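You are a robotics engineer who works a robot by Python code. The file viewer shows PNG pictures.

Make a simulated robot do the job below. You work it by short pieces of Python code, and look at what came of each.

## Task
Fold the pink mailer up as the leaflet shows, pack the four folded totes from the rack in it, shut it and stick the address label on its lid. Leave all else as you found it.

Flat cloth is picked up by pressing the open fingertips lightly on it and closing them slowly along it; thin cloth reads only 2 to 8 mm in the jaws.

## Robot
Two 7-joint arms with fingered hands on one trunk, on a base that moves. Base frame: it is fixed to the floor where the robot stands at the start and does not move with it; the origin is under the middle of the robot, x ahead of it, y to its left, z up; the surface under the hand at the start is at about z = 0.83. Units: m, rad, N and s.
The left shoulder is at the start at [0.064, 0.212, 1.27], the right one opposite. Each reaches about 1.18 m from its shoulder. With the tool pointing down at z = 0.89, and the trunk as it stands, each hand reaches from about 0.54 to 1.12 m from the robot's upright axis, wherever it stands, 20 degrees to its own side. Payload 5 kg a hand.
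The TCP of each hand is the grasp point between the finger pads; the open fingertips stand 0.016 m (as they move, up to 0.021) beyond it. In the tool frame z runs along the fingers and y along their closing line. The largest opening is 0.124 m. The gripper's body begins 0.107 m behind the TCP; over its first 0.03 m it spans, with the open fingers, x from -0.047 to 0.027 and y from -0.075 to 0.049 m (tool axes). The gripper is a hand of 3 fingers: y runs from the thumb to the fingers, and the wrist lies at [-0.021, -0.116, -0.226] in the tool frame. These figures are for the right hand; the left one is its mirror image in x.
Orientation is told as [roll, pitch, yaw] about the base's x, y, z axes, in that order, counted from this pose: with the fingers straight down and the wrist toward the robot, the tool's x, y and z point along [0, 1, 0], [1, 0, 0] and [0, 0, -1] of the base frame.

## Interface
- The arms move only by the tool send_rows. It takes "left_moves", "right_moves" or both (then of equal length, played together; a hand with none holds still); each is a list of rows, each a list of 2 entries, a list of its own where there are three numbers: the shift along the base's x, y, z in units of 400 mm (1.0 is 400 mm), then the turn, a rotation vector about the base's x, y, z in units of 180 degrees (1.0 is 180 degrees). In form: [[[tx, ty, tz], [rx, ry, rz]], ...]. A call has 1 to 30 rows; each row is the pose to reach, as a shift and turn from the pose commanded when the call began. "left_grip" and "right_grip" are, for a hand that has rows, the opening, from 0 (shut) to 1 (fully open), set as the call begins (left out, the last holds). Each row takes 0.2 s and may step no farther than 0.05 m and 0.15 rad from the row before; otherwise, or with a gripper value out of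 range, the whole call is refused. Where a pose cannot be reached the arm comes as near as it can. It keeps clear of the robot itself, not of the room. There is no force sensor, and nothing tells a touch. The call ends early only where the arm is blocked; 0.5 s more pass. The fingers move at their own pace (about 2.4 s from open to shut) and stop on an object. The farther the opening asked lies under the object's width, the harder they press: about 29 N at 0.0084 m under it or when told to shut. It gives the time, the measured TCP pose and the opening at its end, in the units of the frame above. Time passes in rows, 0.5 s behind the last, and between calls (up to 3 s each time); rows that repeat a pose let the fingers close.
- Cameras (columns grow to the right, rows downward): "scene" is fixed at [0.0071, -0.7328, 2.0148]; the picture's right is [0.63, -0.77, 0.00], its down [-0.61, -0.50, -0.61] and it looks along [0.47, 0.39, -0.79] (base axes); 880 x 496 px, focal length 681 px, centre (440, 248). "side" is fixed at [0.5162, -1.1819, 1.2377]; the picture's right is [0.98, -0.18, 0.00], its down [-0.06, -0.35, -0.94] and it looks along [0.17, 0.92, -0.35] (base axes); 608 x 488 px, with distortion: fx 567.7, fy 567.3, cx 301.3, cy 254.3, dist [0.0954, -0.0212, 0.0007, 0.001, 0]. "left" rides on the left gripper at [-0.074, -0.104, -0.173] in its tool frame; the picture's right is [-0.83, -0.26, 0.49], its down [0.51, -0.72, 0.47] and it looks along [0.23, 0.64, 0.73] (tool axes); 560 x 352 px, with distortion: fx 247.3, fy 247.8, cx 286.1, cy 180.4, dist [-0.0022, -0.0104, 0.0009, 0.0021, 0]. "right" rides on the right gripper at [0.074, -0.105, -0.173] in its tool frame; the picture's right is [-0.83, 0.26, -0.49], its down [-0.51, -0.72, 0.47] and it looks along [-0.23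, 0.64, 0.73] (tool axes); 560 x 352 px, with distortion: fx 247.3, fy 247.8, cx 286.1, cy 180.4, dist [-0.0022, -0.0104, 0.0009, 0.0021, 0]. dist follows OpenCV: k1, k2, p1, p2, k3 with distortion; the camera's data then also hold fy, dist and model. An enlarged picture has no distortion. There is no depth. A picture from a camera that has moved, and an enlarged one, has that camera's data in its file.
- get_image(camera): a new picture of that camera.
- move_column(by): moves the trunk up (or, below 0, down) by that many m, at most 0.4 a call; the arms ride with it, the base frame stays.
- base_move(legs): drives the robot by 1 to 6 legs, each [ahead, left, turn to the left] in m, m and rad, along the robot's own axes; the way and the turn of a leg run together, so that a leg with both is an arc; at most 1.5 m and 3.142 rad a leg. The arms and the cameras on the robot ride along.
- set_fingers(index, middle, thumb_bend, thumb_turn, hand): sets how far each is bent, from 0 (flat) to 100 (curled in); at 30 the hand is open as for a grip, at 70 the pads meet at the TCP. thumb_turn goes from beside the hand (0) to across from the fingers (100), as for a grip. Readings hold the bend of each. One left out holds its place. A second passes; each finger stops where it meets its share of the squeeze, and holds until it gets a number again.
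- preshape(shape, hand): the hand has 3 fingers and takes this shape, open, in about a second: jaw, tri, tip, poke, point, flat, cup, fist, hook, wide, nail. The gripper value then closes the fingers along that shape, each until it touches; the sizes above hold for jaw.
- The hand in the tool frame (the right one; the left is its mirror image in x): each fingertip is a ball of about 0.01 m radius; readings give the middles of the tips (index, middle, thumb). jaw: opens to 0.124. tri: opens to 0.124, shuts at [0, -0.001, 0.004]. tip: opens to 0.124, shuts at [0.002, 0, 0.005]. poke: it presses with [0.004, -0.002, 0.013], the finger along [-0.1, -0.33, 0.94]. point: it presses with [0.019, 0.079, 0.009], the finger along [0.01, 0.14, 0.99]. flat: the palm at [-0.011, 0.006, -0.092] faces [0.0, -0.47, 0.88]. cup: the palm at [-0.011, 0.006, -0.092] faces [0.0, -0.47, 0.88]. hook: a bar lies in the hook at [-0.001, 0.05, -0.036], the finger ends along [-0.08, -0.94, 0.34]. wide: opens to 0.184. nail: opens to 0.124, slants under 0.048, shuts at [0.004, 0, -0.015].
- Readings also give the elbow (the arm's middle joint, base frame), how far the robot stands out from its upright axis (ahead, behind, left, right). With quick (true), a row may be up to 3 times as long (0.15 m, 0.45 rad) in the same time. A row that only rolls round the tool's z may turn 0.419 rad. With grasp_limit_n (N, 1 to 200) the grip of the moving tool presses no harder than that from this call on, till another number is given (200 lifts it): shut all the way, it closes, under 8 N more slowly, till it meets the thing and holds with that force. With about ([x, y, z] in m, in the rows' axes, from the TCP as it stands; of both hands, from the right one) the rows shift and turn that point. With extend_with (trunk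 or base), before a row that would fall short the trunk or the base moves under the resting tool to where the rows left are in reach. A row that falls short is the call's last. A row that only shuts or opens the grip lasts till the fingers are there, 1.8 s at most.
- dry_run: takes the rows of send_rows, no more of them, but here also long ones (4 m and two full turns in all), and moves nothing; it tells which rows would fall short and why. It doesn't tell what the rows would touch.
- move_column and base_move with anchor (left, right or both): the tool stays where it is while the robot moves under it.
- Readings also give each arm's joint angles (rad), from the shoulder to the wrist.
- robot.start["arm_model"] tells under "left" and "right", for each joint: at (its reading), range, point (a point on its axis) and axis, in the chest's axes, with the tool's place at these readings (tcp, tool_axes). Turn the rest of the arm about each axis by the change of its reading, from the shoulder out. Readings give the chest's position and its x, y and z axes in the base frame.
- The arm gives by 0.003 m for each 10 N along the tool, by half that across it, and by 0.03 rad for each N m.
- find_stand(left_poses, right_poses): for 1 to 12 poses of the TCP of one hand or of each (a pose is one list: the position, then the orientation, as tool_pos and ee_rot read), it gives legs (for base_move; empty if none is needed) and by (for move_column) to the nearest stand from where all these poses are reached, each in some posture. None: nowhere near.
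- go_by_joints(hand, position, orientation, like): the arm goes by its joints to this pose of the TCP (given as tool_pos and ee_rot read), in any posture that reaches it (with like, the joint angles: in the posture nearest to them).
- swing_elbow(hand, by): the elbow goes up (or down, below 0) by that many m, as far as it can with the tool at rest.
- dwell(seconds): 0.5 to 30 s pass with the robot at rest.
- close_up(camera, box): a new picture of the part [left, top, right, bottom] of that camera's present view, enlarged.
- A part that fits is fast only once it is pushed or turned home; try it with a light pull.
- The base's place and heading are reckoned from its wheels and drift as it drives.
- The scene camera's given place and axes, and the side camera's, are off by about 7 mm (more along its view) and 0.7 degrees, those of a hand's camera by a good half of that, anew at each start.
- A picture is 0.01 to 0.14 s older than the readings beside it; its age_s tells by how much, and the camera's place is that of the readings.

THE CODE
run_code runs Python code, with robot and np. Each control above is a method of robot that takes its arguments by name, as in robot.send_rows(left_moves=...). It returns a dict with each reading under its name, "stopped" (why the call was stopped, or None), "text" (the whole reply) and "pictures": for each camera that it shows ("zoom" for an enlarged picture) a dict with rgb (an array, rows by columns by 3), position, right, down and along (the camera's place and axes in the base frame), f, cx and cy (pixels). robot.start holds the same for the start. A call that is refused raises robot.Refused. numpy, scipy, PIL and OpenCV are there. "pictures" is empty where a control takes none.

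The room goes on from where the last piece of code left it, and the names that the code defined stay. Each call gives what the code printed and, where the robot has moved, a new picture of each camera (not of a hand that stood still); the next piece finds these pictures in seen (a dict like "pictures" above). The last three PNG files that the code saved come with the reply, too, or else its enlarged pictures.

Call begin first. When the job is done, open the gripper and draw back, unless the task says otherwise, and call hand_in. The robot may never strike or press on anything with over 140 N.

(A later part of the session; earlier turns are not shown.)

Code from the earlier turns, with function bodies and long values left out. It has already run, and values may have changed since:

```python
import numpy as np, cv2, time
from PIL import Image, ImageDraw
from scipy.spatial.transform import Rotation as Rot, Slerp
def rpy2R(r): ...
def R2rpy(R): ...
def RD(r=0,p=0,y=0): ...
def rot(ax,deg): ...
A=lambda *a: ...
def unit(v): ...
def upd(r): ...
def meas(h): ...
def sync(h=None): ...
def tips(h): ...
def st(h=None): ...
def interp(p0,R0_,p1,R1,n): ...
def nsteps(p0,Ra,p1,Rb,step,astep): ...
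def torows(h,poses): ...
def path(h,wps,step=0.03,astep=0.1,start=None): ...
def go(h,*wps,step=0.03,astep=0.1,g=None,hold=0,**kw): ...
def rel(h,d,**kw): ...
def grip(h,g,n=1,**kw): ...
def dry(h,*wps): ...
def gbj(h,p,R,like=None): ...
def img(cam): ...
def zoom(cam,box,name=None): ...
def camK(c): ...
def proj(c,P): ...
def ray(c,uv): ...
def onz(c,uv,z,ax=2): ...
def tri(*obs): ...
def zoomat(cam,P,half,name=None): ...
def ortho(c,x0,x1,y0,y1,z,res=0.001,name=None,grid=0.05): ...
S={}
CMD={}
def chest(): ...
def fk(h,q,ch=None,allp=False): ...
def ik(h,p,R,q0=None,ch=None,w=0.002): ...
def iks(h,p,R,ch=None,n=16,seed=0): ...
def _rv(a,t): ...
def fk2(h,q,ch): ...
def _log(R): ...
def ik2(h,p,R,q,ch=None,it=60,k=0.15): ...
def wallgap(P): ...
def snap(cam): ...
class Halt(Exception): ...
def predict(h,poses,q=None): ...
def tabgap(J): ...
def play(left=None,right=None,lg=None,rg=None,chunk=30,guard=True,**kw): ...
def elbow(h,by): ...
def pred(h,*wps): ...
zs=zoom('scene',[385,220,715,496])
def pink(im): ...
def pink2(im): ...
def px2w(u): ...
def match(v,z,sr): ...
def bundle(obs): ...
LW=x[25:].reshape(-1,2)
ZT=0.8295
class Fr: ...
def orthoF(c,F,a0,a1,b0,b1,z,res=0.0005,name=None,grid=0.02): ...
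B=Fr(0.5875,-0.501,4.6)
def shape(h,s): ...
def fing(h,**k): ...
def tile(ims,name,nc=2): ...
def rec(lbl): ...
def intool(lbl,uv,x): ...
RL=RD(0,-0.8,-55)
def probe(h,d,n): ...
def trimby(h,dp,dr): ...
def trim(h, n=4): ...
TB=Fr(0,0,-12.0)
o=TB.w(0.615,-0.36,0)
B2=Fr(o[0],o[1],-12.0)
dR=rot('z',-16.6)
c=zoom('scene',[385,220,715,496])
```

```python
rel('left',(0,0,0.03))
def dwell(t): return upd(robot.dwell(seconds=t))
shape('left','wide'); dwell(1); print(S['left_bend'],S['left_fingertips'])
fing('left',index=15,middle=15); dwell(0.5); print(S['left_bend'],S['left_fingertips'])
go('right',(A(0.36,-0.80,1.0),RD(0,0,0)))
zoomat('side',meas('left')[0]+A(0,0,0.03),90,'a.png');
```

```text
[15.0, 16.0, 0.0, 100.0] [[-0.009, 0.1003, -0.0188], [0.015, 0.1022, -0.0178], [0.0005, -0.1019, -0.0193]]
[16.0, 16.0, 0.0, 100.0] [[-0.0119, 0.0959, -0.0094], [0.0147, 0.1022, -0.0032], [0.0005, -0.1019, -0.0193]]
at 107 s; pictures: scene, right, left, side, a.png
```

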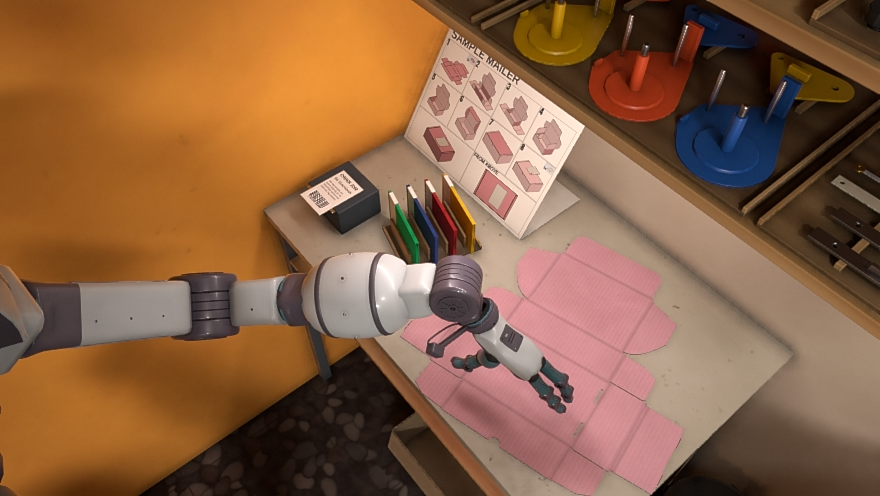

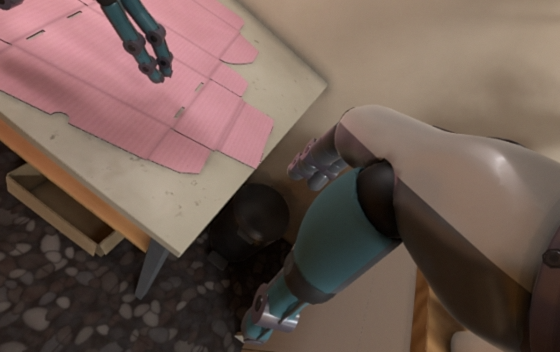

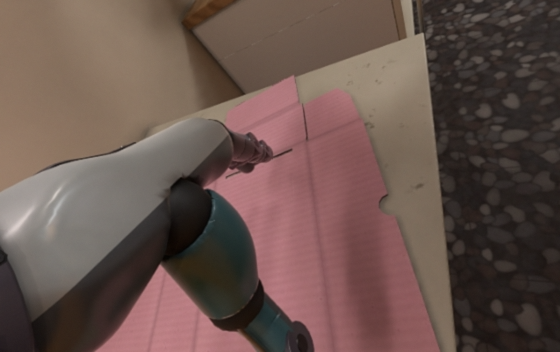

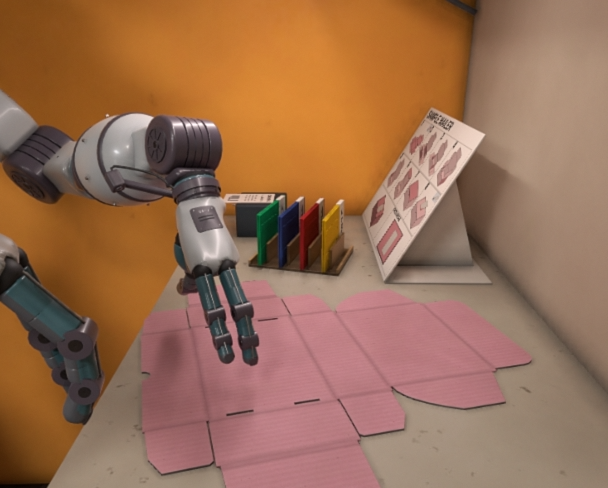

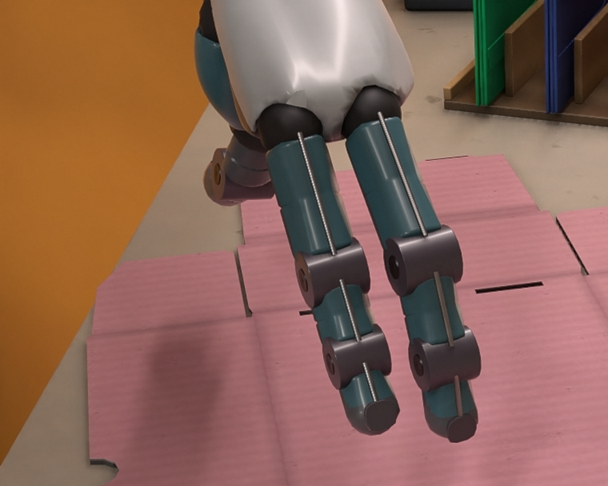

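```python
def TT(h): return np.array(S[h+'_fingertips'])
def at(h,pt,R,P):  # pose that puts tool-frame point pt at world point P
    return (np.array(P,float)-R@np.array(pt,float),R)
T=TT('left'); mid=(T[1]+T[2])/2
RL=RD(0,-4.5,-62)
print((T@RL.T)[:,2])
go('left',at('left',mid,RL,B.w(0,0,0.025)))
go('left',at('left',mid,RL,B.w(0,0,0.016)),step=0.005)
probe('left',(0,0,-0.0015),4)
```

```text
[0.0169 0.0116 0.0112]
cmd [-6.8683 -3.5165  3.0539] err [ 1.  -0.3  0.4] [ 0.2 -0.4 -0.1] tipz [20.4 15.3 14.4] [  95.9   -9.4  102.7   -3.6 -101.5  -19. ]
cmd [-6.8683 -3.5165  1.5539] err [-0.5 -0.7  0.3] [ 0.2 -0.4 -0.1] tipz [18.6 13.6 13.5] [  95.9   -9.4  102.7   -3.6 -101.8  -19.6]
cmd [-6.8683 -3.5165  0.0539] err [-0.6 -0.7  1.5] [ 0.4 -0.4 -0.1] tipz [18.1 12.7 13.5] [  95.9   -9.4  104.1   -3.2 -101.8  -19.6]
cmd [-6.8683 -3.5165 -1.4461] err [-0.4  0.3  2.2] [ 0.4 -0.4 -0.1] tipz [17.3 11.9 12.7] [  95.9   -9.4  104.1   -3.2 -101.8  -19.6]
at 111 s; pictures: scene, left, side
```

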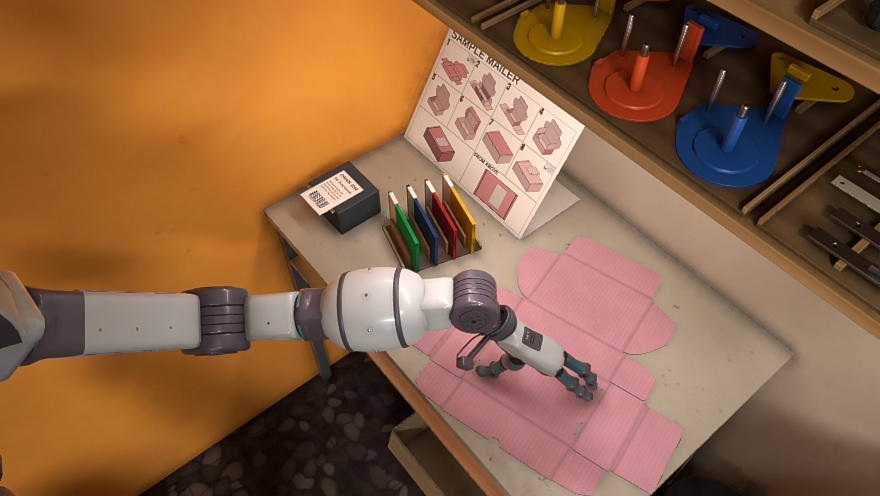

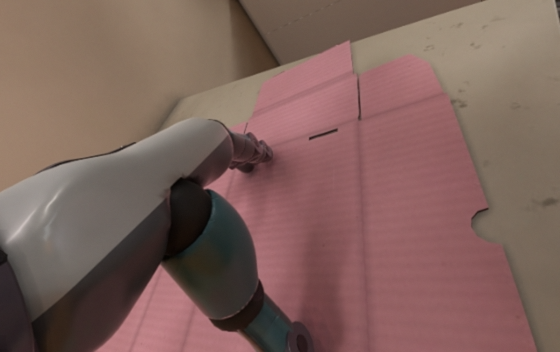

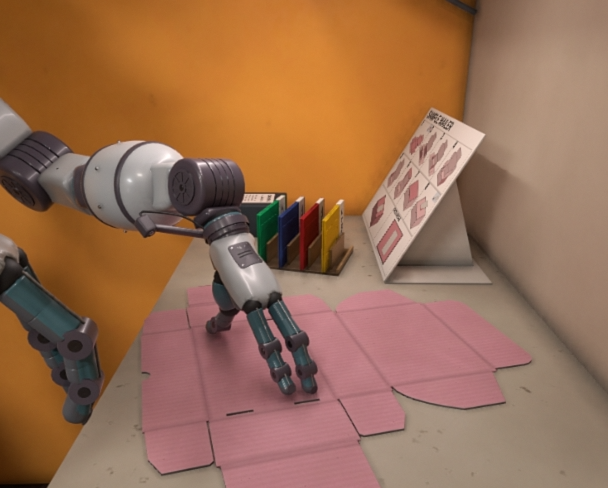

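```python
def carry(h,Fa,Fb,**kw):
    p,R=CMD[h]; dR=Fb.R@Fa.R.T
    return go(h,(Fb.w(Fa.l(p)),dR@R),**kw)
carry('left',B,B2,step=0.008,astep=0.03); st('left')
c=zoom('scene',[385,220,715,496]); orthoF(c,B2,-0.2,0.4,-0.3,0.3,0.003,0.0007,'a.png',grid=0.04);
```

```text
left pos [ 0.5204 -0.4825  0.8307] rpy [  0.6  -4.4 -78.7] gap 0.1841 err mm [ 1.1 -0.5  2.6] deg [ 0.3 -0.5 -0.1] bend [15.0, 15.0, 0.0, 100.0]
   q [0.761, 0.274, -0.742, 1.442, 0.908, -1.082, -0.497] elb [0.2355, -0.0068, 1.0026] tips [[0.5272, -0.5779, 0.8472], [0.555, -0.5797, 0.8412], [0.5015, -0.3812, 0.8425]]
at 113 s; pictures: scene, left, side, a.png
```

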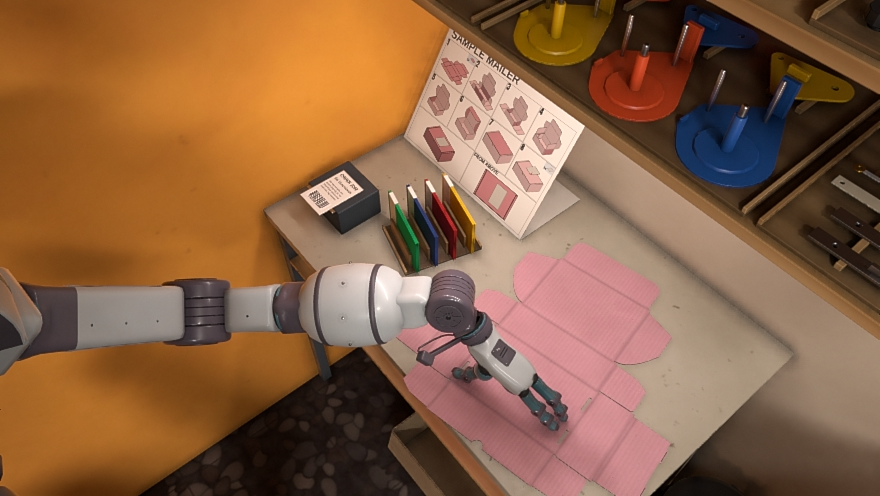

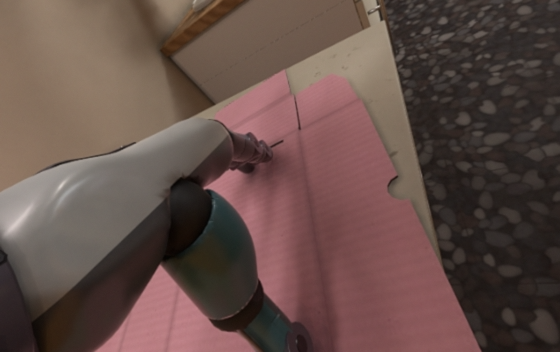

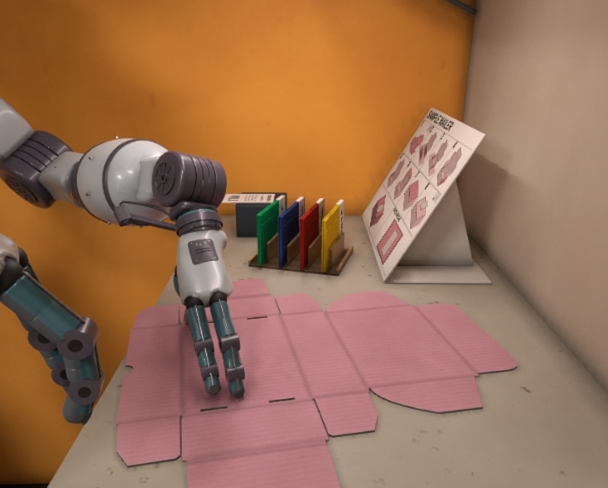

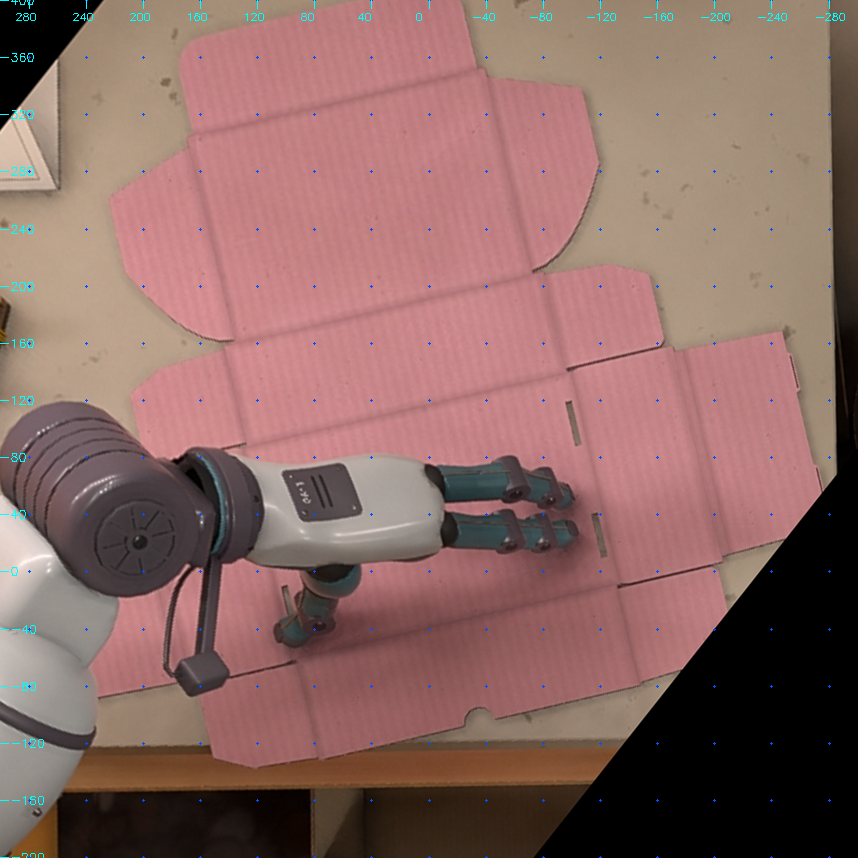

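```python
B0=Fr(0.5875,-0.501,4.6); LB=B0.l(np.c_[LW,np.full(len(LW),0.8325)])
def patchF(c,F,a,b,h,z=0.003,res=0.0005): return pink2(orthoF(c,F,a-h,a+h-res/2+res/2,b-h,b+h,z,res,grid=0))
TPL={i:patchF(zs,B0,LB[i,0],LB[i,1],0.02) for i in range(len(LB))}
def rigid(Pl,Pw):
    Pl=np.array(Pl)[:,:2];Pw=np.array(Pw)[:,:2]; a=Pl-Pl.mean(0); b=Pw-Pw.mean(0)
    th=np.arctan2((a[:,0]*b[:,1]-a[:,1]*b[:,0]).sum(),(a*b).sum()); R=rot('z',np.degrees(th))[:2,:2]
    o=Pw.mean(0)-R@Pl.mean(0); return Fr(o[0],o[1],np.degrees(th)),np.linalg.norm(Pl@R.T+o-Pw,axis=1)*1000
def findB(F,cams,ids=None,sr=0.02,it=2,thr=0.88):
    for k in range(it):
        Pl=[];Pw=[];used=[]
        for c in cams:
            for i in (ids if ids is not None else range(len(LB))):
                I=patchF(c,F,LB[i,0],LB[i,1],0.02+sr); T=TPL[i]
                m=cv2.matchTemplate(cv2.GaussianBlur(I,(0,0),2),cv2.GaussianBlur(T,(0,0),2),cv2.TM_CCOEFF_NORMED); _,mx,_,l=cv2.minMaxLoc(m)
                if mx>(thr if i>=4 else thr-0.15) and 0<l[0]<m.shape[1]-1 and 0<l[1]<m.shape[0]-1:
                    Pl.append(LB[i]); Pw.append(F.w(LB[i]+A(sr-l[1]*0.0005,sr-l[0]*0.0005,0))); used.append(i)
        if len(Pl)<2: print('few',used); return F
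        Pl=np.array(Pl);Pw=np.array(Pw);used=np.array(used)
        while True:
            G,e=rigid(Pl,Pw)
            if e.max()<2.5 or len(e)<=3: break
            kp=np.arange(len(e))!=e.argmax(); Pl,Pw,used=Pl[kp],Pw[kp],used[kp]
        F=G; sr=min(sr,0.008)
    print(F,'u,v',TB.l(F.o)[:2],'used',used.tolist(),'res',e.round(1).tolist()); return F
def fixed(): return [zoom('scene',[385,220,715,496]),zoom('side',[90,200,550,488])]
o=B2.w(0.036,-0.004,0); B=findB(Fr(o[0],o[1],1.5),fixed())
T=TT('left'); p,R=CMD['left']; Pth=p+R@T[2]
R2=rot(R@A(1,0,0),1.2)@R; print((T@R.T)[:,2],(T@R2.T)[:,2])
```

```text
Fr(0.5653,-0.4896,1.11) u,v [ 0.6547 -0.3613] used [2, 4, 5, 6, 7, 8, 9, 10, 12, 15, 16, 17, 19, 21, 22, 23, 0, 2, 3, 4, 5, 6, 7, 8, 9, 10, 11, 12, 15, 16, 17, 18, 19, 21, 22, 23] res [0.0, 0.0, 0.4, 0.1, 0.1, 0.1, 0.5, 0.1, 0.1, 0.0, 0.0, 0.5, 0.1, 0.0, 0.1, 0.1, 0.5, 0.0, 0.0, 0.0, 0.5, 0.1, 1.2, 0.1, 0.5, 0.1, 0.7, 0.5, 1.0, 1.5, 0.5, 0.5, 0.1, 0.5, 0.4, 0.4]
[0.0169 0.0106 0.0116] [0.0149 0.0085 0.0137]
at 113 s; pictures: 166_zoom.png, 167_zoom.png
```

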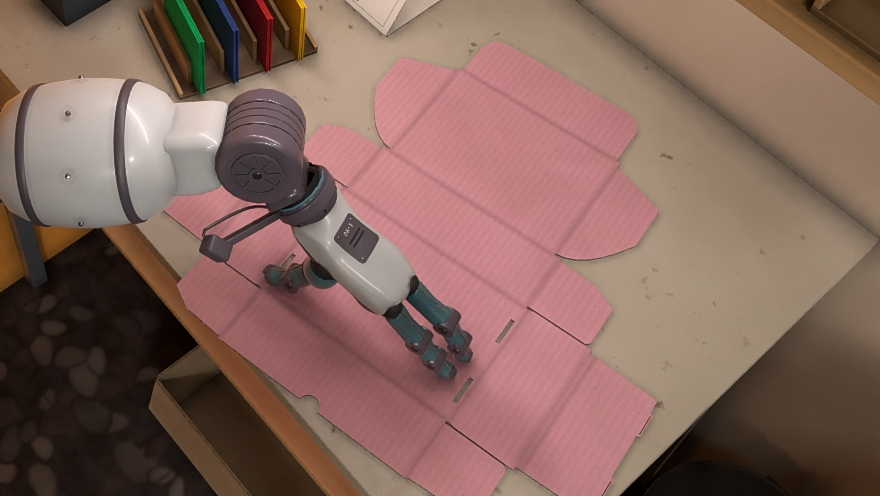

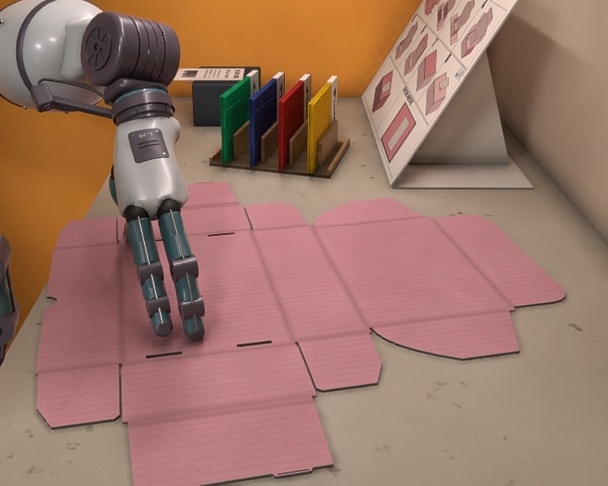

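```python
rel('left',(0,0,0.015))
T=TT('left'); mid=(T[1]+T[2])/2
RL=RD(0,-3.0,-68)
go('left',at('left',mid,RL,B.w(0,0,0.022)))
go('left',at('left',mid,RL,B.w(0,0,0.0075)),step=0.004); st('left')
Bm=Fr(*((B.o[:2]+B2.o[:2])/2),(B.deg+B2.deg)/2)
carry('left',B,Bm,step=0.005,astep=0.02); st('left')
def fixed():
    o=[zoom('scene',[385,220,715,496]),zoom('side',[90,200,550,488])]; return o
B=findB(Bm,fixed()); Image.new('RGB',(8,8)).save('n.png')
```

```text
left pos [ 0.5568 -0.4931  0.8291] rpy [  0.4  -3.8 -68. ] gap 0.1842 err mm [-0.4 -0.8  3.8] deg [-0.6 -0.7  0. ] bend [15.0, 15.0, 0.0, 100.0]
   q [0.782, 0.227, -0.721, 1.37, 0.77, -1.047, -0.328] elb [0.2404, -0.0301, 1.006] tips [[0.5813, -0.5857, 0.8447], [0.611, -0.5828, 0.84], [0.5182, -0.3972, 0.8407]]
left pos [ 0.5368 -0.4891  0.8284] rpy [  0.7  -3.8 -75.1] gap 0.1842 err mm [-0.9 -2.5  3.1] deg [-0.6 -0.9 -0.5] bend [15.0, 15.0, 0.0, 100.0]
   q [0.778, 0.253, -0.738, 1.4, 0.86, -1.068, -0.443] elb [0.2393, -0.0184, 1.0064] tips [[0.5497, -0.5841, 0.844], [0.5821, -0.5842, 0.8391], [0.5102, -0.3892, 0.8399]]
Fr(0.5592,-0.4874,-0.51) u,v [ 0.6483 -0.3605] used [3, 4, 5, 6, 7, 8, 9, 10, 12, 15, 16, 17, 19, 20, 21, 22, 23, 3, 4, 5, 6, 7, 8, 9, 10, 11, 12, 15, 16, 17, 18, 19, 20, 21, 22, 23] res [0.2, 0.5, 0.5, 0.5, 0.4, 0.4, 0.7, 0.2, 0.1, 0.4, 0.4, 0.7, 0.2, 2.1, 0.4, 0.4, 0.4, 0.2, 0.2, 1.1, 0.5, 1.2, 0.3, 0.9, 0.2, 0.8, 0.5, 1.3, 1.2, 0.7, 0.5, 0.2, 0.8, 0.4, 0.4, 0.9]
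at 118 s; pictures: scene, left, side, n.png
```

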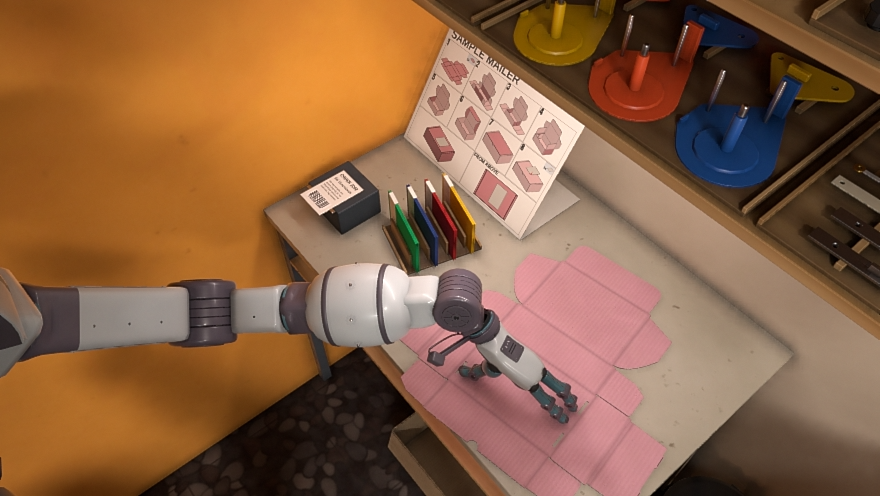

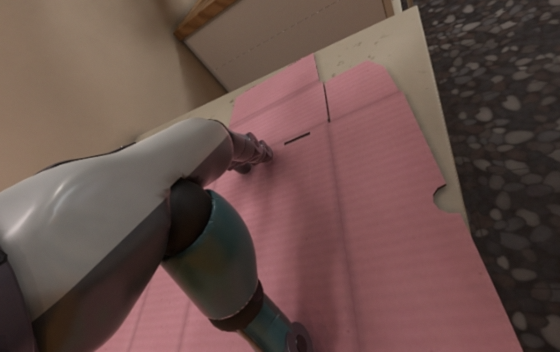

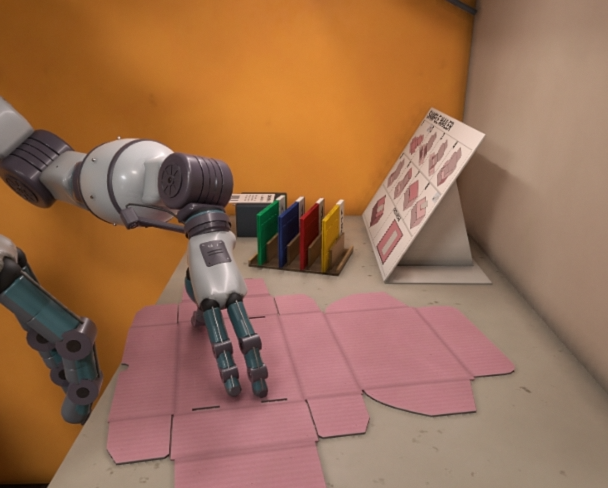

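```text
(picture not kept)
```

```python
lib6=r'''
def TT(h): return np.array(S[h+'_fingertips'])
def at(h,pt,R,P): return (np.array(P,float)-R@np.array(pt,float),R)
def dwell(t): return upd(robot.dwell(seconds=t))
def shape(h,s): return upd(robot.preshape(shape=s,hand=h))
def fing(h,**k): return upd(robot.set_fingers(hand=h,**{a:float(b) for a,b in k.items()}))
def settle(h,n=6):
    for i in range(n):
        a=TT(h); dwell(0.5)
        if np.abs(TT(h)-a).max()<0.001: break
    print(h,'bend',S[h+'_bend'],'tips',S[h+'_fingertips'])
def _finger(m,L,tip):
    d=np.array([tip[1]-m[1],tip[2]-m[2]]); D=np.linalg.norm(d); best=None
    for b in np.radians(np.arange(0,112,2)):
        an=np.array([0,-b,-b*1.77]); v=np.c_[np.sin(an),np.cos(an)]*np.array(L)[:,None]; e=abs(np.linalg.norm(v.sum(0))-D)
        if best is None or e<best[0]: best=(e,an,v.sum(0))
    an=best[1]+np.arctan2(d[0],d[1])-np.arctan2(best[2][0],best[2][1]); v=np.cumsum(np.c_[np.sin(an),np.cos(an)]*np.array(L)[:,None],0)
    xs=m[0]+(tip[0]-m[0])*np.cumsum(L)/sum(L)
    return [np.array(m),A(xs[0],m[1]+v[0,0],m[2]+v[0,1]),A(xs[1],m[1]+v[1,0],m[2]+v[1,1]),np.array(tip)]
def handmodel(h,T=None):
    T=np.array(TT(h) if T is None else T); sx=1 if h=='right' else -1; T=T*A(sx,1,1); C=[]
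    for nm,m,L,t in(('index',A(0.012,0.033,-0.101),(0.058,0.034,0.021),T[0]),('middle',A(-0.018,0.042,-0.097),(0.061,0.035,0.020),T[1])):
        J=_finger(m,L,t); C+=[(nm+'1',J[0],J[1],0.013),(nm+'2',J[1],J[2],0.012),(nm+'3',J[2],J[3],0.0105)]
    t=T[2]; b=A(0.003,-0.036,-0.105); D=np.linalg.norm(t-b); u=(t-b)/D
    if D<0.106:
        n=unit(np.cross(u,A(1,0,0)))*-1; n=n if n[1]<0 else -n; k=np.sqrt(max(0,(0.113**2-D**2)))/2
        if t[1]<-0.07: n=-n
        j2=b+u*D*0.42+n*k*0.6; j3=b+u*D*0.9+n*k*0.7
    else: j2=b+u*D*0.40; j3=b+u*D*0.76
    C+=[('thumb1',b,j2,0.018),('thumb2',j2,j3,0.013),('thumb3',j3,t,0.0105)]
    C+=[('palm',A(-0.019,0.028,-0.108),A(-0.019,-0.065,-0.148),0.019),('palm',A(0.011,0.024,-0.110),A(0.006,-0.065,-0.148),0.02),
        ('flange',A(-0.021,-0.075,-0.165),A(-0.021,-0.09,-0.19),0.042),('wrist',A(-0.045,-0.116,-0.226),A(0.003,-0.116,-0.226),0.055),('cam',A(0.0,-0.10,-0.19),A(0.078,-0.112,-0.182),0.024)]
    return [(n,a*A(sx,1,1),b*A(sx,1,1),r) for n,a,b,r in C]
def spheres(h,pose,T=None,J=None,hm=None):
    p,R=pose; P=[];Rr=[];N=[]
    for n,a,b,r in (hm or handmodel(h,T)):
        k=max(2,int(np.linalg.norm(b-a)/0.007)+1)
        for t in np.linspace(0,1,k): P.append(p+R@(a+(b-a)*t)); Rr.append(r); N.append(n)
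    if J is not None:
        for t in np.linspace(0,1,9): P.append(J[5]+(J[4]-J[5])*t); Rr.append(0.05+0.03*np.sin(np.pi*min(1,t*1.1))); N.append('forearm')
    return np.array(P),np.array(Rr),N
def hh(pl,pr,Tl=None,Tr=None,Jl=None,Jr=None):
    a=spheres('left',pl,Tl,Jl); b=spheres('right',pr,Tr,Jr)
    D=np.linalg.norm(a[0][:,None]-b[0][None],axis=2)-a[1][:,None]-b[1][None]; i,j=np.unravel_index(D.argmin(),D.shape)
    return round(float(D[i,j])*1000,1),a[2][i],b[2][j]
def hhpath(left=None,right=None):
    left=left or [CMD['left']]; right=right or [CMD['right']]; n=max(len(left),len(right))
    left=left+[left[-1]]*(n-len(left)); right=right+[right[-1]]*(n-len(right))
    ol=predict('left',left); orr=predict('right',right)
    o=[hh(left[i],right[i],None,None,ol[i][3],orr[i][3])+(i,) for i in range(n)]
    lo=[min((float((s[0][:,2]-s[1]).min()-ZT)*1000,s[2][(s[0][:,2]-s[1]).argmin()]) for s in [spheres(h,p) for p in P]) for h,P in(('left',left),('right',right))]
    print('hand-hand',min(o),'lowest',[(round(a,1),b) for a,b in lo],'ikerr',round(max(x[1] for x in ol+orr),4),'margin L %.2f R %.2f'%(min(x[2] for x in ol),min(x[2] for x in orr)),'wall %.3f'%min(wallgap(x[3][3]) for x in ol))
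    return min(o)[0]
def drawhand(c,h,im,pose=None):
    p,R=pose or meas(h)
    for n,a,b,r in handmodel(h):
        u=proj(c,[p+R@a,p+R@b]); cv2.line(im,tuple(u[0].astype(int)),tuple(u[1].astype(int)),(0,255,0),1)
        cv2.circle(im,tuple(u[1].astype(int)),int(r*c['f']/np.linalg.norm(p+R@b-c['position'])),(255,255,0),1)
def tile(ims,name,nc=2):
    ims=[Image.fromarray(i) if isinstance(i,np.ndarray) else i for i in ims]
    w=max(i.width for i in ims);h=max(i.height for i in ims); o=Image.new('RGB',(w*nc,h*((len(ims)+nc-1)//nc)))
    for k,i in enumerate(ims): o.paste(i,(w*(k%nc),h*(k//nc)))
    o.save(name)
'''
open('lib6.py','w').write(lib6); exec(lib6)
rel('left',(0,0,0.02))
T=TT('left'); RL=B.RD(0,-4.3,-78)
go('left',at('left',T[1],RL,B.w(0.02,0.0,0.028)))
go('left',at('left',T[1],RL,B.w(0.02,0.0,0.0105)),step=0.005); st('left'); print(B.l(tips('left')))
go('right',(B.w(-0.17,-0.12,0.12),B.RD(0,0,0)))
shape('right','nail'); grip('right',0.36,n=6); fing('right',index=100,middle=100); settle('right')
c=img('side'); im=c['rgb'].copy(); drawhand(c,'left',im); drawhand(c,'right',im); Image.fromarray(im).save('a.png'); hhpath()
```

```text
left pos [ 0.5441 -0.3894  0.8306] rpy [  0.3  -4.1 -78.8] gap 0.1841 err mm [-0.3 -0.3  2.6] deg [ 0.3 -0.3 -0.3] bend [15.0, 15.0, 0.0, 100.0]
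   q [0.724, 0.408, -0.677, 1.487, 1.026, -1.1, -0.595] elb [0.2321, 0.0613, 1.0103] tips [[0.5508, -0.4849, 0.8467], [0.5798, -0.4881, 0.8419], [0.5246, -0.287, 0.8419]]
[[-0.0084  0.0024  0.0172]
 [ 0.0206 -0.0005  0.0124]
 [-0.0364  0.2001  0.0124]]
right bend [100.0, 100.0, 45.0, 98.0] tips [[0.0083, -0.0062, -0.0699], [-0.0136, -0.0083, -0.0701], [0.0026, -0.0334, -0.0163]]
hand-hand (186.7, 'index1', 'index1', 0) lowest [(-1.6, 'middle3'), (125.8, 'thumb3')] ikerr 0.0 margin L 0.81 R 0.44 wall 0.236
at 131 s; pictures: scene, right, left, side, a.png
```

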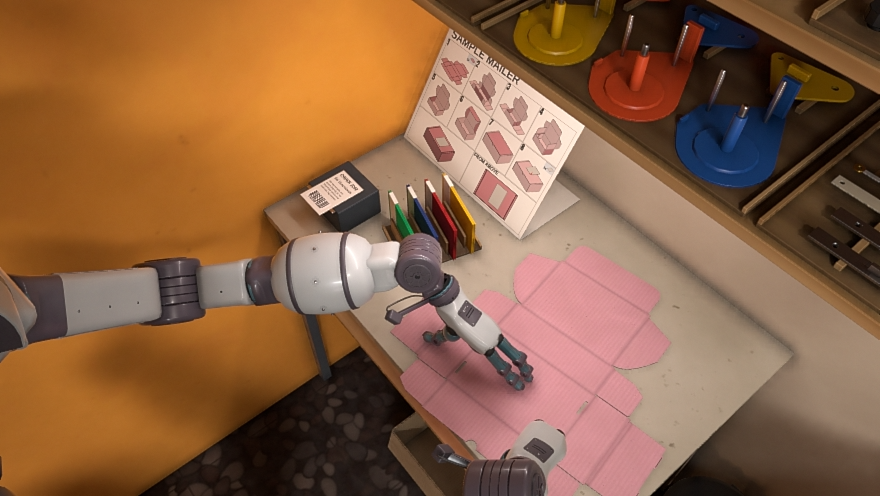

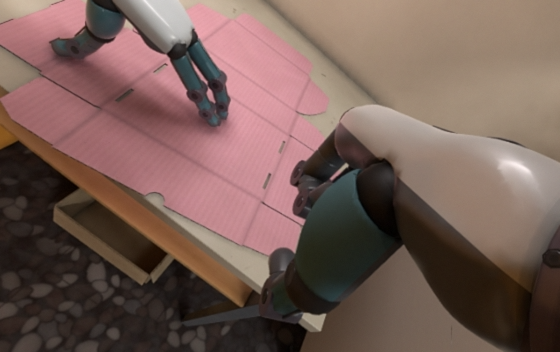

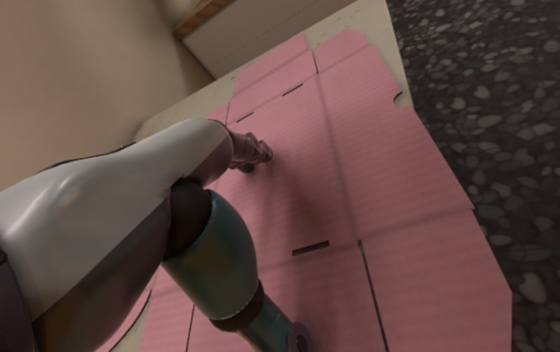

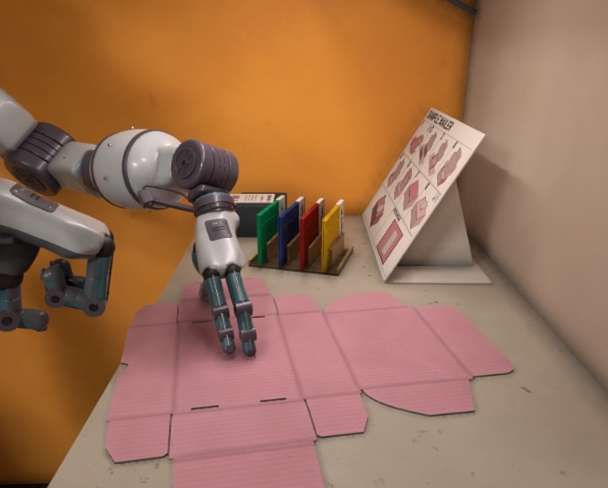

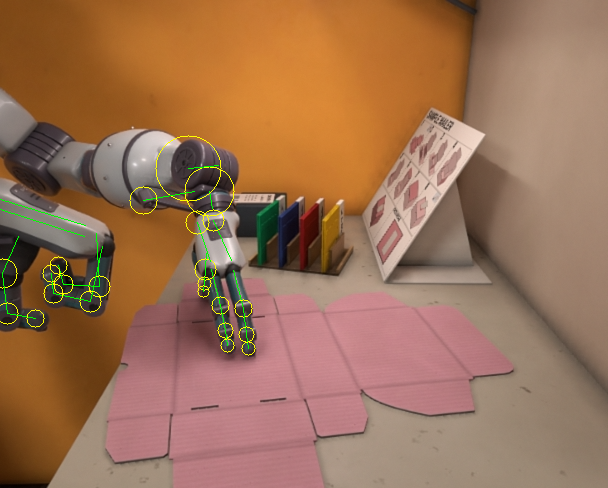

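```python
th=TT('right')[2]; RR=B.RD(0,0,0)
go('right',at('right',th,RR,B.w(-0.168,-0.085,0.03))); trim('right')
go('right',at('right',th,RR,B.w(-0.168,-0.085,0.0175)),step=0.005)
probe('right',(0,0,-0.001),7)
zoomat('side',B.w(-0.15,-0.085,0.01),50,'a.png');
```

```text
trim right [-0.6  0.4  0.8] [ 0.    0.24 -0.12]
cmd [-134.6  -87.6    0.2] err [ 0.3  0.1 -0.5] [-0.1 -0.2  0.1] tipz [69.6 69.8 15.9] [ -6.2 -69.9  -8.3 -70.1 -33.4 -16.3]
cmd [-134.6  -87.6   -0.8] err [0.8 0.5 0.6] [-0.1 -0.2  0.1] tipz [69.7 69.9 16. ] [ -6.2 -69.9  -8.3 -70.1 -33.4 -16.3]
cmd [-134.6  -87.6   -1.8] err [-0.2 -0.4  0.6] [-0.1 -0.2  0.1] tipz [68.7 68.9 15. ] [ -6.2 -69.9  -8.3 -70.1 -33.4 -16.3]
cmd [-134.6  -87.6   -2.8] err [ 0.4 -0.4 -0.1] [-0.1 -0.2  0.1] tipz [67.  67.2 13.3] [ -6.2 -69.9  -8.3 -70.1 -33.4 -16.3]
cmd [-134.6  -87.6   -3.8] err [ 0.2 -0.1  0.9] [-0.1 -0.2  0.1] tipz [67.  67.2 13.3] [ -6.2 -69.9  -8.3 -70.1 -33.4 -16.3]
cmd [-134.6  -87.6   -4.8] err [ 1.3 -0.7  1.2] [-0.1 -0.2  0.1] tipz [66.3 66.5 12.6] [ -6.2 -69.9  -8.3 -70.1 -33.4 -16.3]
cmd [-134.6  -87.6   -5.8] err [ 1.2 -0.7  2.1] [-0.1 -0.2 -0. ] tipz [66.2 66.4 12.5] [ -6.2 -69.9  -8.3 -70.1 -33.4 -16.3]
at 139 s; pictures: scene, right, side, a.png
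```

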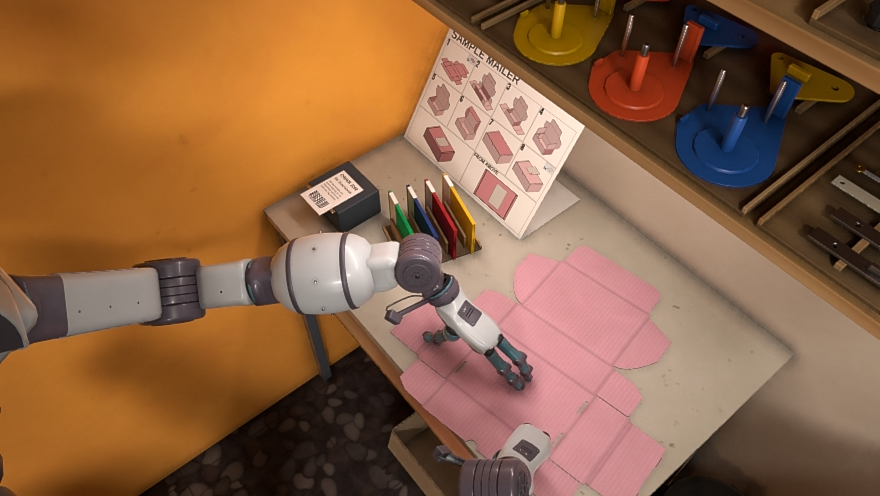

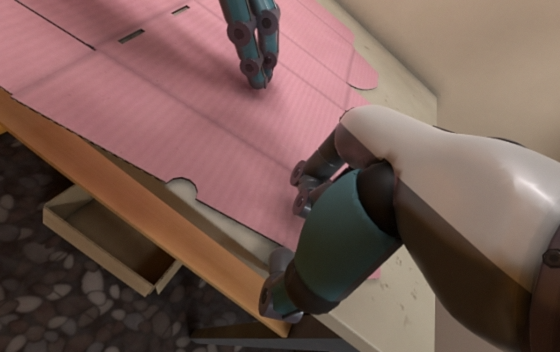

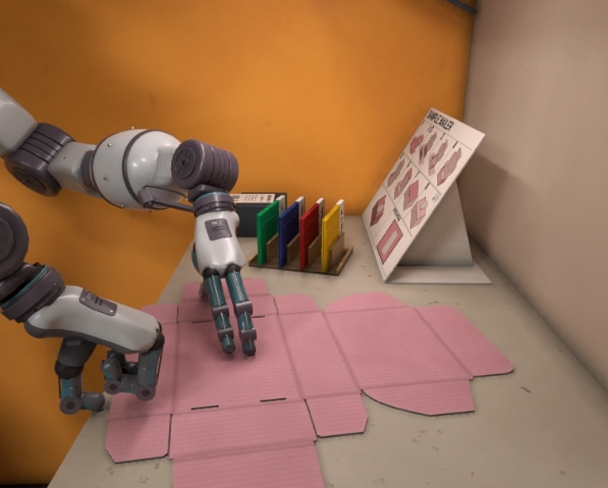

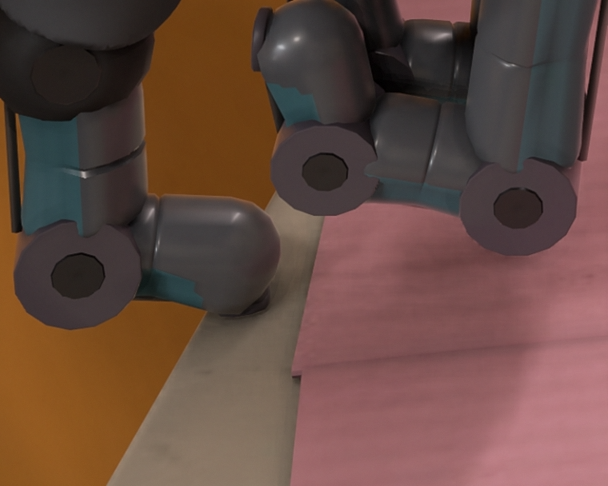

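```python
go('right',at('right',th,RR,B.w(-0.168,-0.085,0.012)))
ims=[]
for a in [-0.158,-0.154,-0.150,-0.146]:
    go('right',at('right',th,RR,B.w(a,-0.085,0.012)),step=0.002); print(a,B.l(tips('right')[2])*1000)
    ims.append(zoomat('side',B.w(-0.15,-0.085,0.01),50)['rgb'][120:420,100:500])
tile(ims,'a.png')
```

```text
-0.158 [-160.5294  -85.8937   11.094 ]
-0.154 [-155.726   -86.2508   10.794 ]
-0.15 [-151.3168  -85.5428   10.6323]
-0.146 [-147.7079  -86.5105   11.7323]
at 142 s; pictures: scene, right, side, a.png
```

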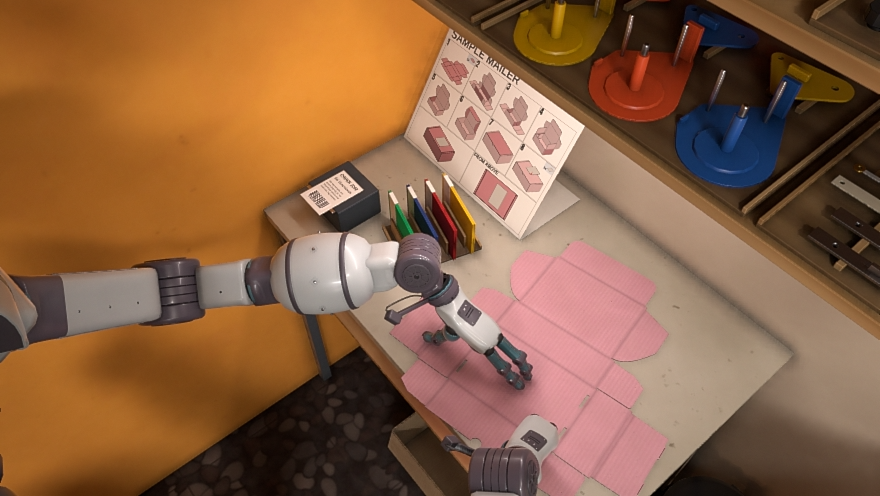

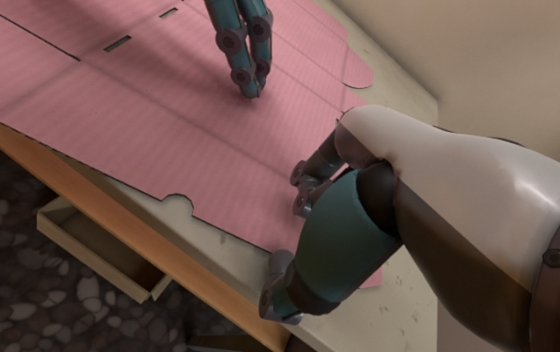

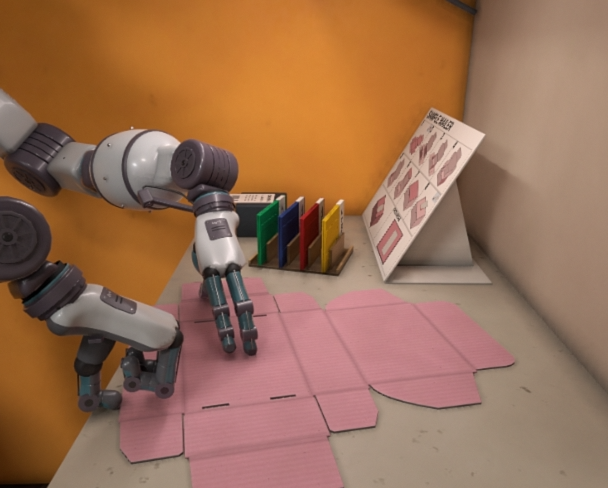

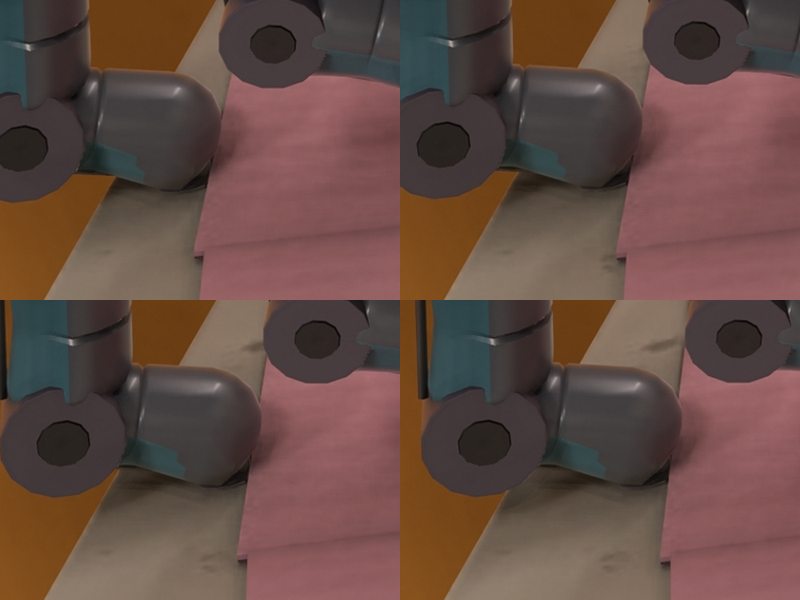

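```python
ims=[]
for a,z in [(-0.1455,0.016),(-0.1445,0.022),(-0.143,0.030)]:
    go('right',at('right',th,RR,B.w(a,-0.085,z)),step=0.002); print(a,B.l(tips('right')[2])*1000)
    ims.append(zoomat('side',B.w(-0.14,-0.085,0.01),50)['rgb'][120:420,100:500])
tile(ims,'a.png')
```

```text
-0.1455 [-145.1618  -85.3349   15.6323]
-0.1445 [-143.416   -86.9196   20.2994]
-0.143 [-142.1169  -86.808    30.3994]
at 146 s; pictures: scene, right, side, a.png
```

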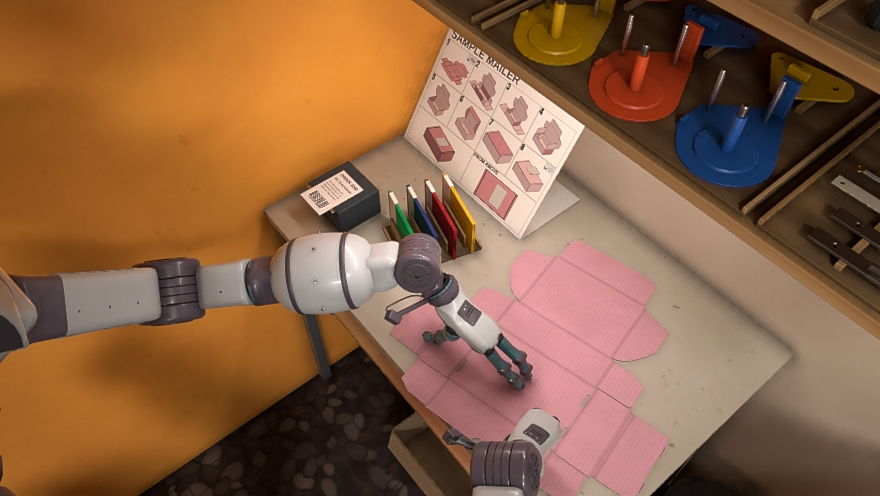

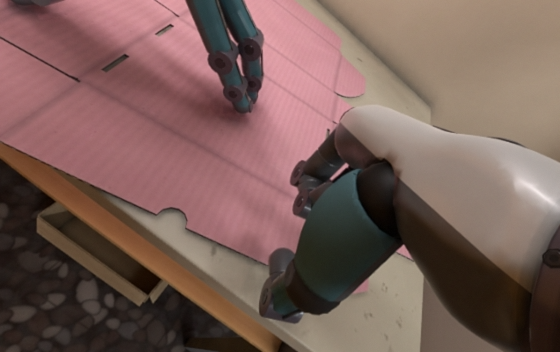

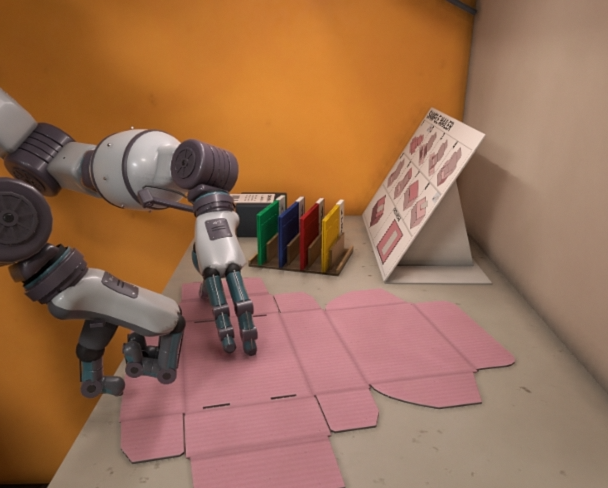

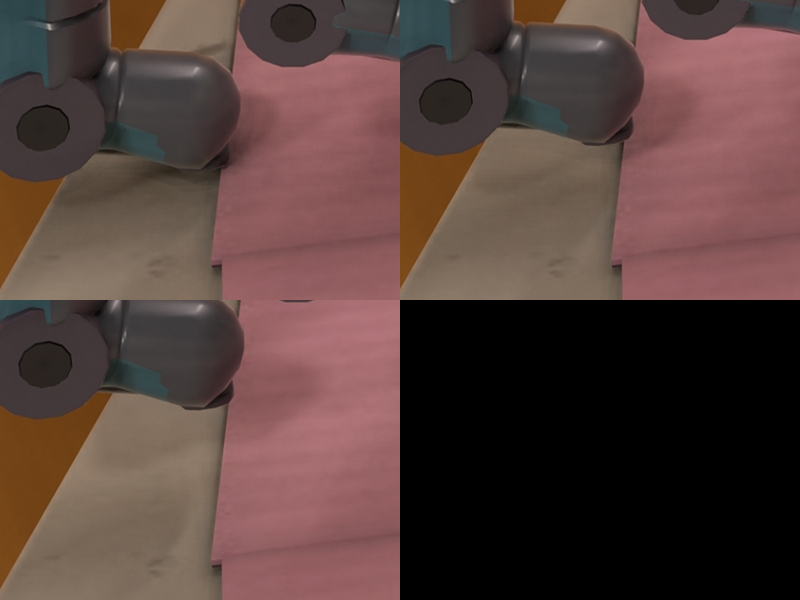

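```python
rel('left',(0,0,0.035)); shape('left','jaw'); grip('left',0.85,n=3); settle('left')
B=findB(Fr(B.o[0]+0.008,B.o[1],2.0),fixed())
RL=B.RD(0,-0.3,-75)
go('left',(B.w(0.03,0.01,0.035),RL)); go('left',B.w(0.03,0.01,0.0150),step=0.005); st('left')
RR=B.RD(0,0,0); bb=-0.035
P=path('right',[at('right',th,RR,B.w(-0.166,bb,0.03)),at('right',th,RR,B.w(-0.166,bb,0.012))],0.01)
hhpath(right=P+[at('right',th,RR,B.w(-0.12,bb,0.06))])
print(TB.l(B.w(-0.166,bb,0)))
Image.new('RGB',(8,8)).save('n.png')
```

```text
left bend [36.0, 36.0, 36.0, 98.0] tips [[-0.008, 0.0624, 0.005], [0.0157, 0.0618, 0.0049], [0.0004, -0.0646, 0.0037]]
Fr(0.5665,-0.4838,1.89) u,v [ 0.6547 -0.3555] used [1, 2, 5, 6, 7, 8, 9, 10, 12, 13, 15, 16, 17, 19, 20, 21, 22, 23, 2, 3, 5, 6, 7, 8, 9, 10, 11, 12, 13, 14, 16, 17, 18, 19, 21, 22, 23] res [1.5, 0.1, 0.2, 0.2, 0.2, 0.2, 0.2, 0.1, 0.1, 0.1, 0.4, 0.2, 0.2, 0.1, 0.1, 0.1, 0.7, 0.2, 0.1, 0.5, 1.0, 0.2, 1.4, 0.2, 0.9, 0.1, 0.6, 0.4, 0.1, 1.4, 0.7, 0.2, 0.6, 0.1, 0.1, 0.2, 0.7]
left pos [ 0.5969 -0.4739  0.8471] rpy [  0.5  -0.8 -73.4] gap 0.1049 err mm [ 0.8 -1.   2.6] deg [-0.3 -0.6 -0.3] bend [36.0, 36.0, 36.0, 98.0]
   q [0.885, 0.236, -0.728, 1.255, 0.902, -1.11, -0.483] elb [0.2747, -0.0362, 1.0366] tips [[0.6071, -0.536, 0.8429], [0.6285, -0.5285, 0.844], [0.5789, -0.4119, 0.8425]]
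hand-hand (47.5, 'palm', 'index1', 8) lowest [(-0.2, 'index3'), (1.1, 'thumb3')] ikerr 0.0 margin L 0.63 R 0.62 wall 0.320
[ 0.5019 -0.4293  0.    ]
at 153 s; pictures: scene, left, side, n.png
```

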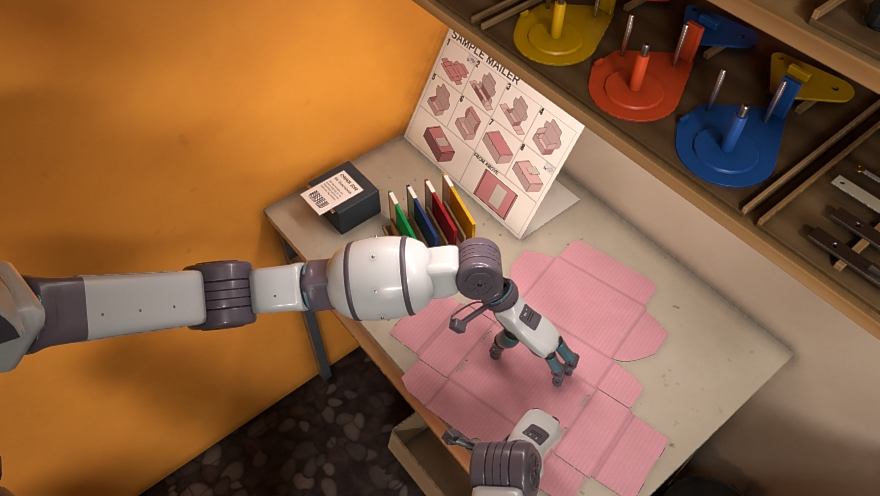

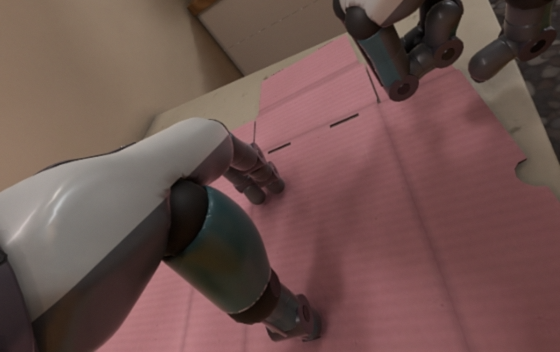

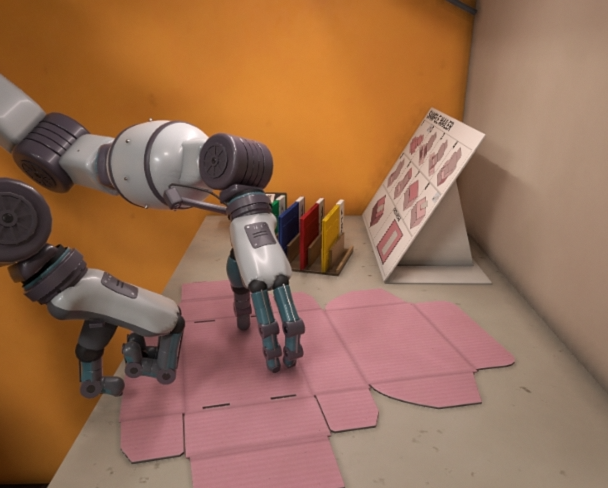

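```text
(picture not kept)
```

```python
rel('left',(0,0,-0.001))
play(right=P)
ims=[]
for a,z in [(-0.157,0.0115),(-0.153,0.0115),(-0.151,0.017),(-0.148,0.026)]:
    go('right',at('right',th,RR,B.w(a,bb,z)),step=0.002); print(a,z,B.l(tips('right')[2])*1000,TT('right')[2])
    ims.append(zoomat('side',B.w(-0.15,-0.06,0.01),50)['rgb'][60:360,100:500])
tile(ims,'a.png')
```

```text
-0.157 0.0115 [-159.5767  -36.3766   11.6217] [ 0.0021 -0.0352 -0.0157]
-0.153 0.0115 [-154.333   -35.4322   11.8531] [ 0.0036 -0.0347 -0.0164]
-0.151 0.017 [-154.2257  -37.1435   15.6188] [ 0.0015 -0.0349 -0.0159]
-0.148 0.026 [-147.5936  -34.316    27.3672] [ 0.0034 -0.0332 -0.0175]
at 160 s; pictures: scene, right, side, a.png
```

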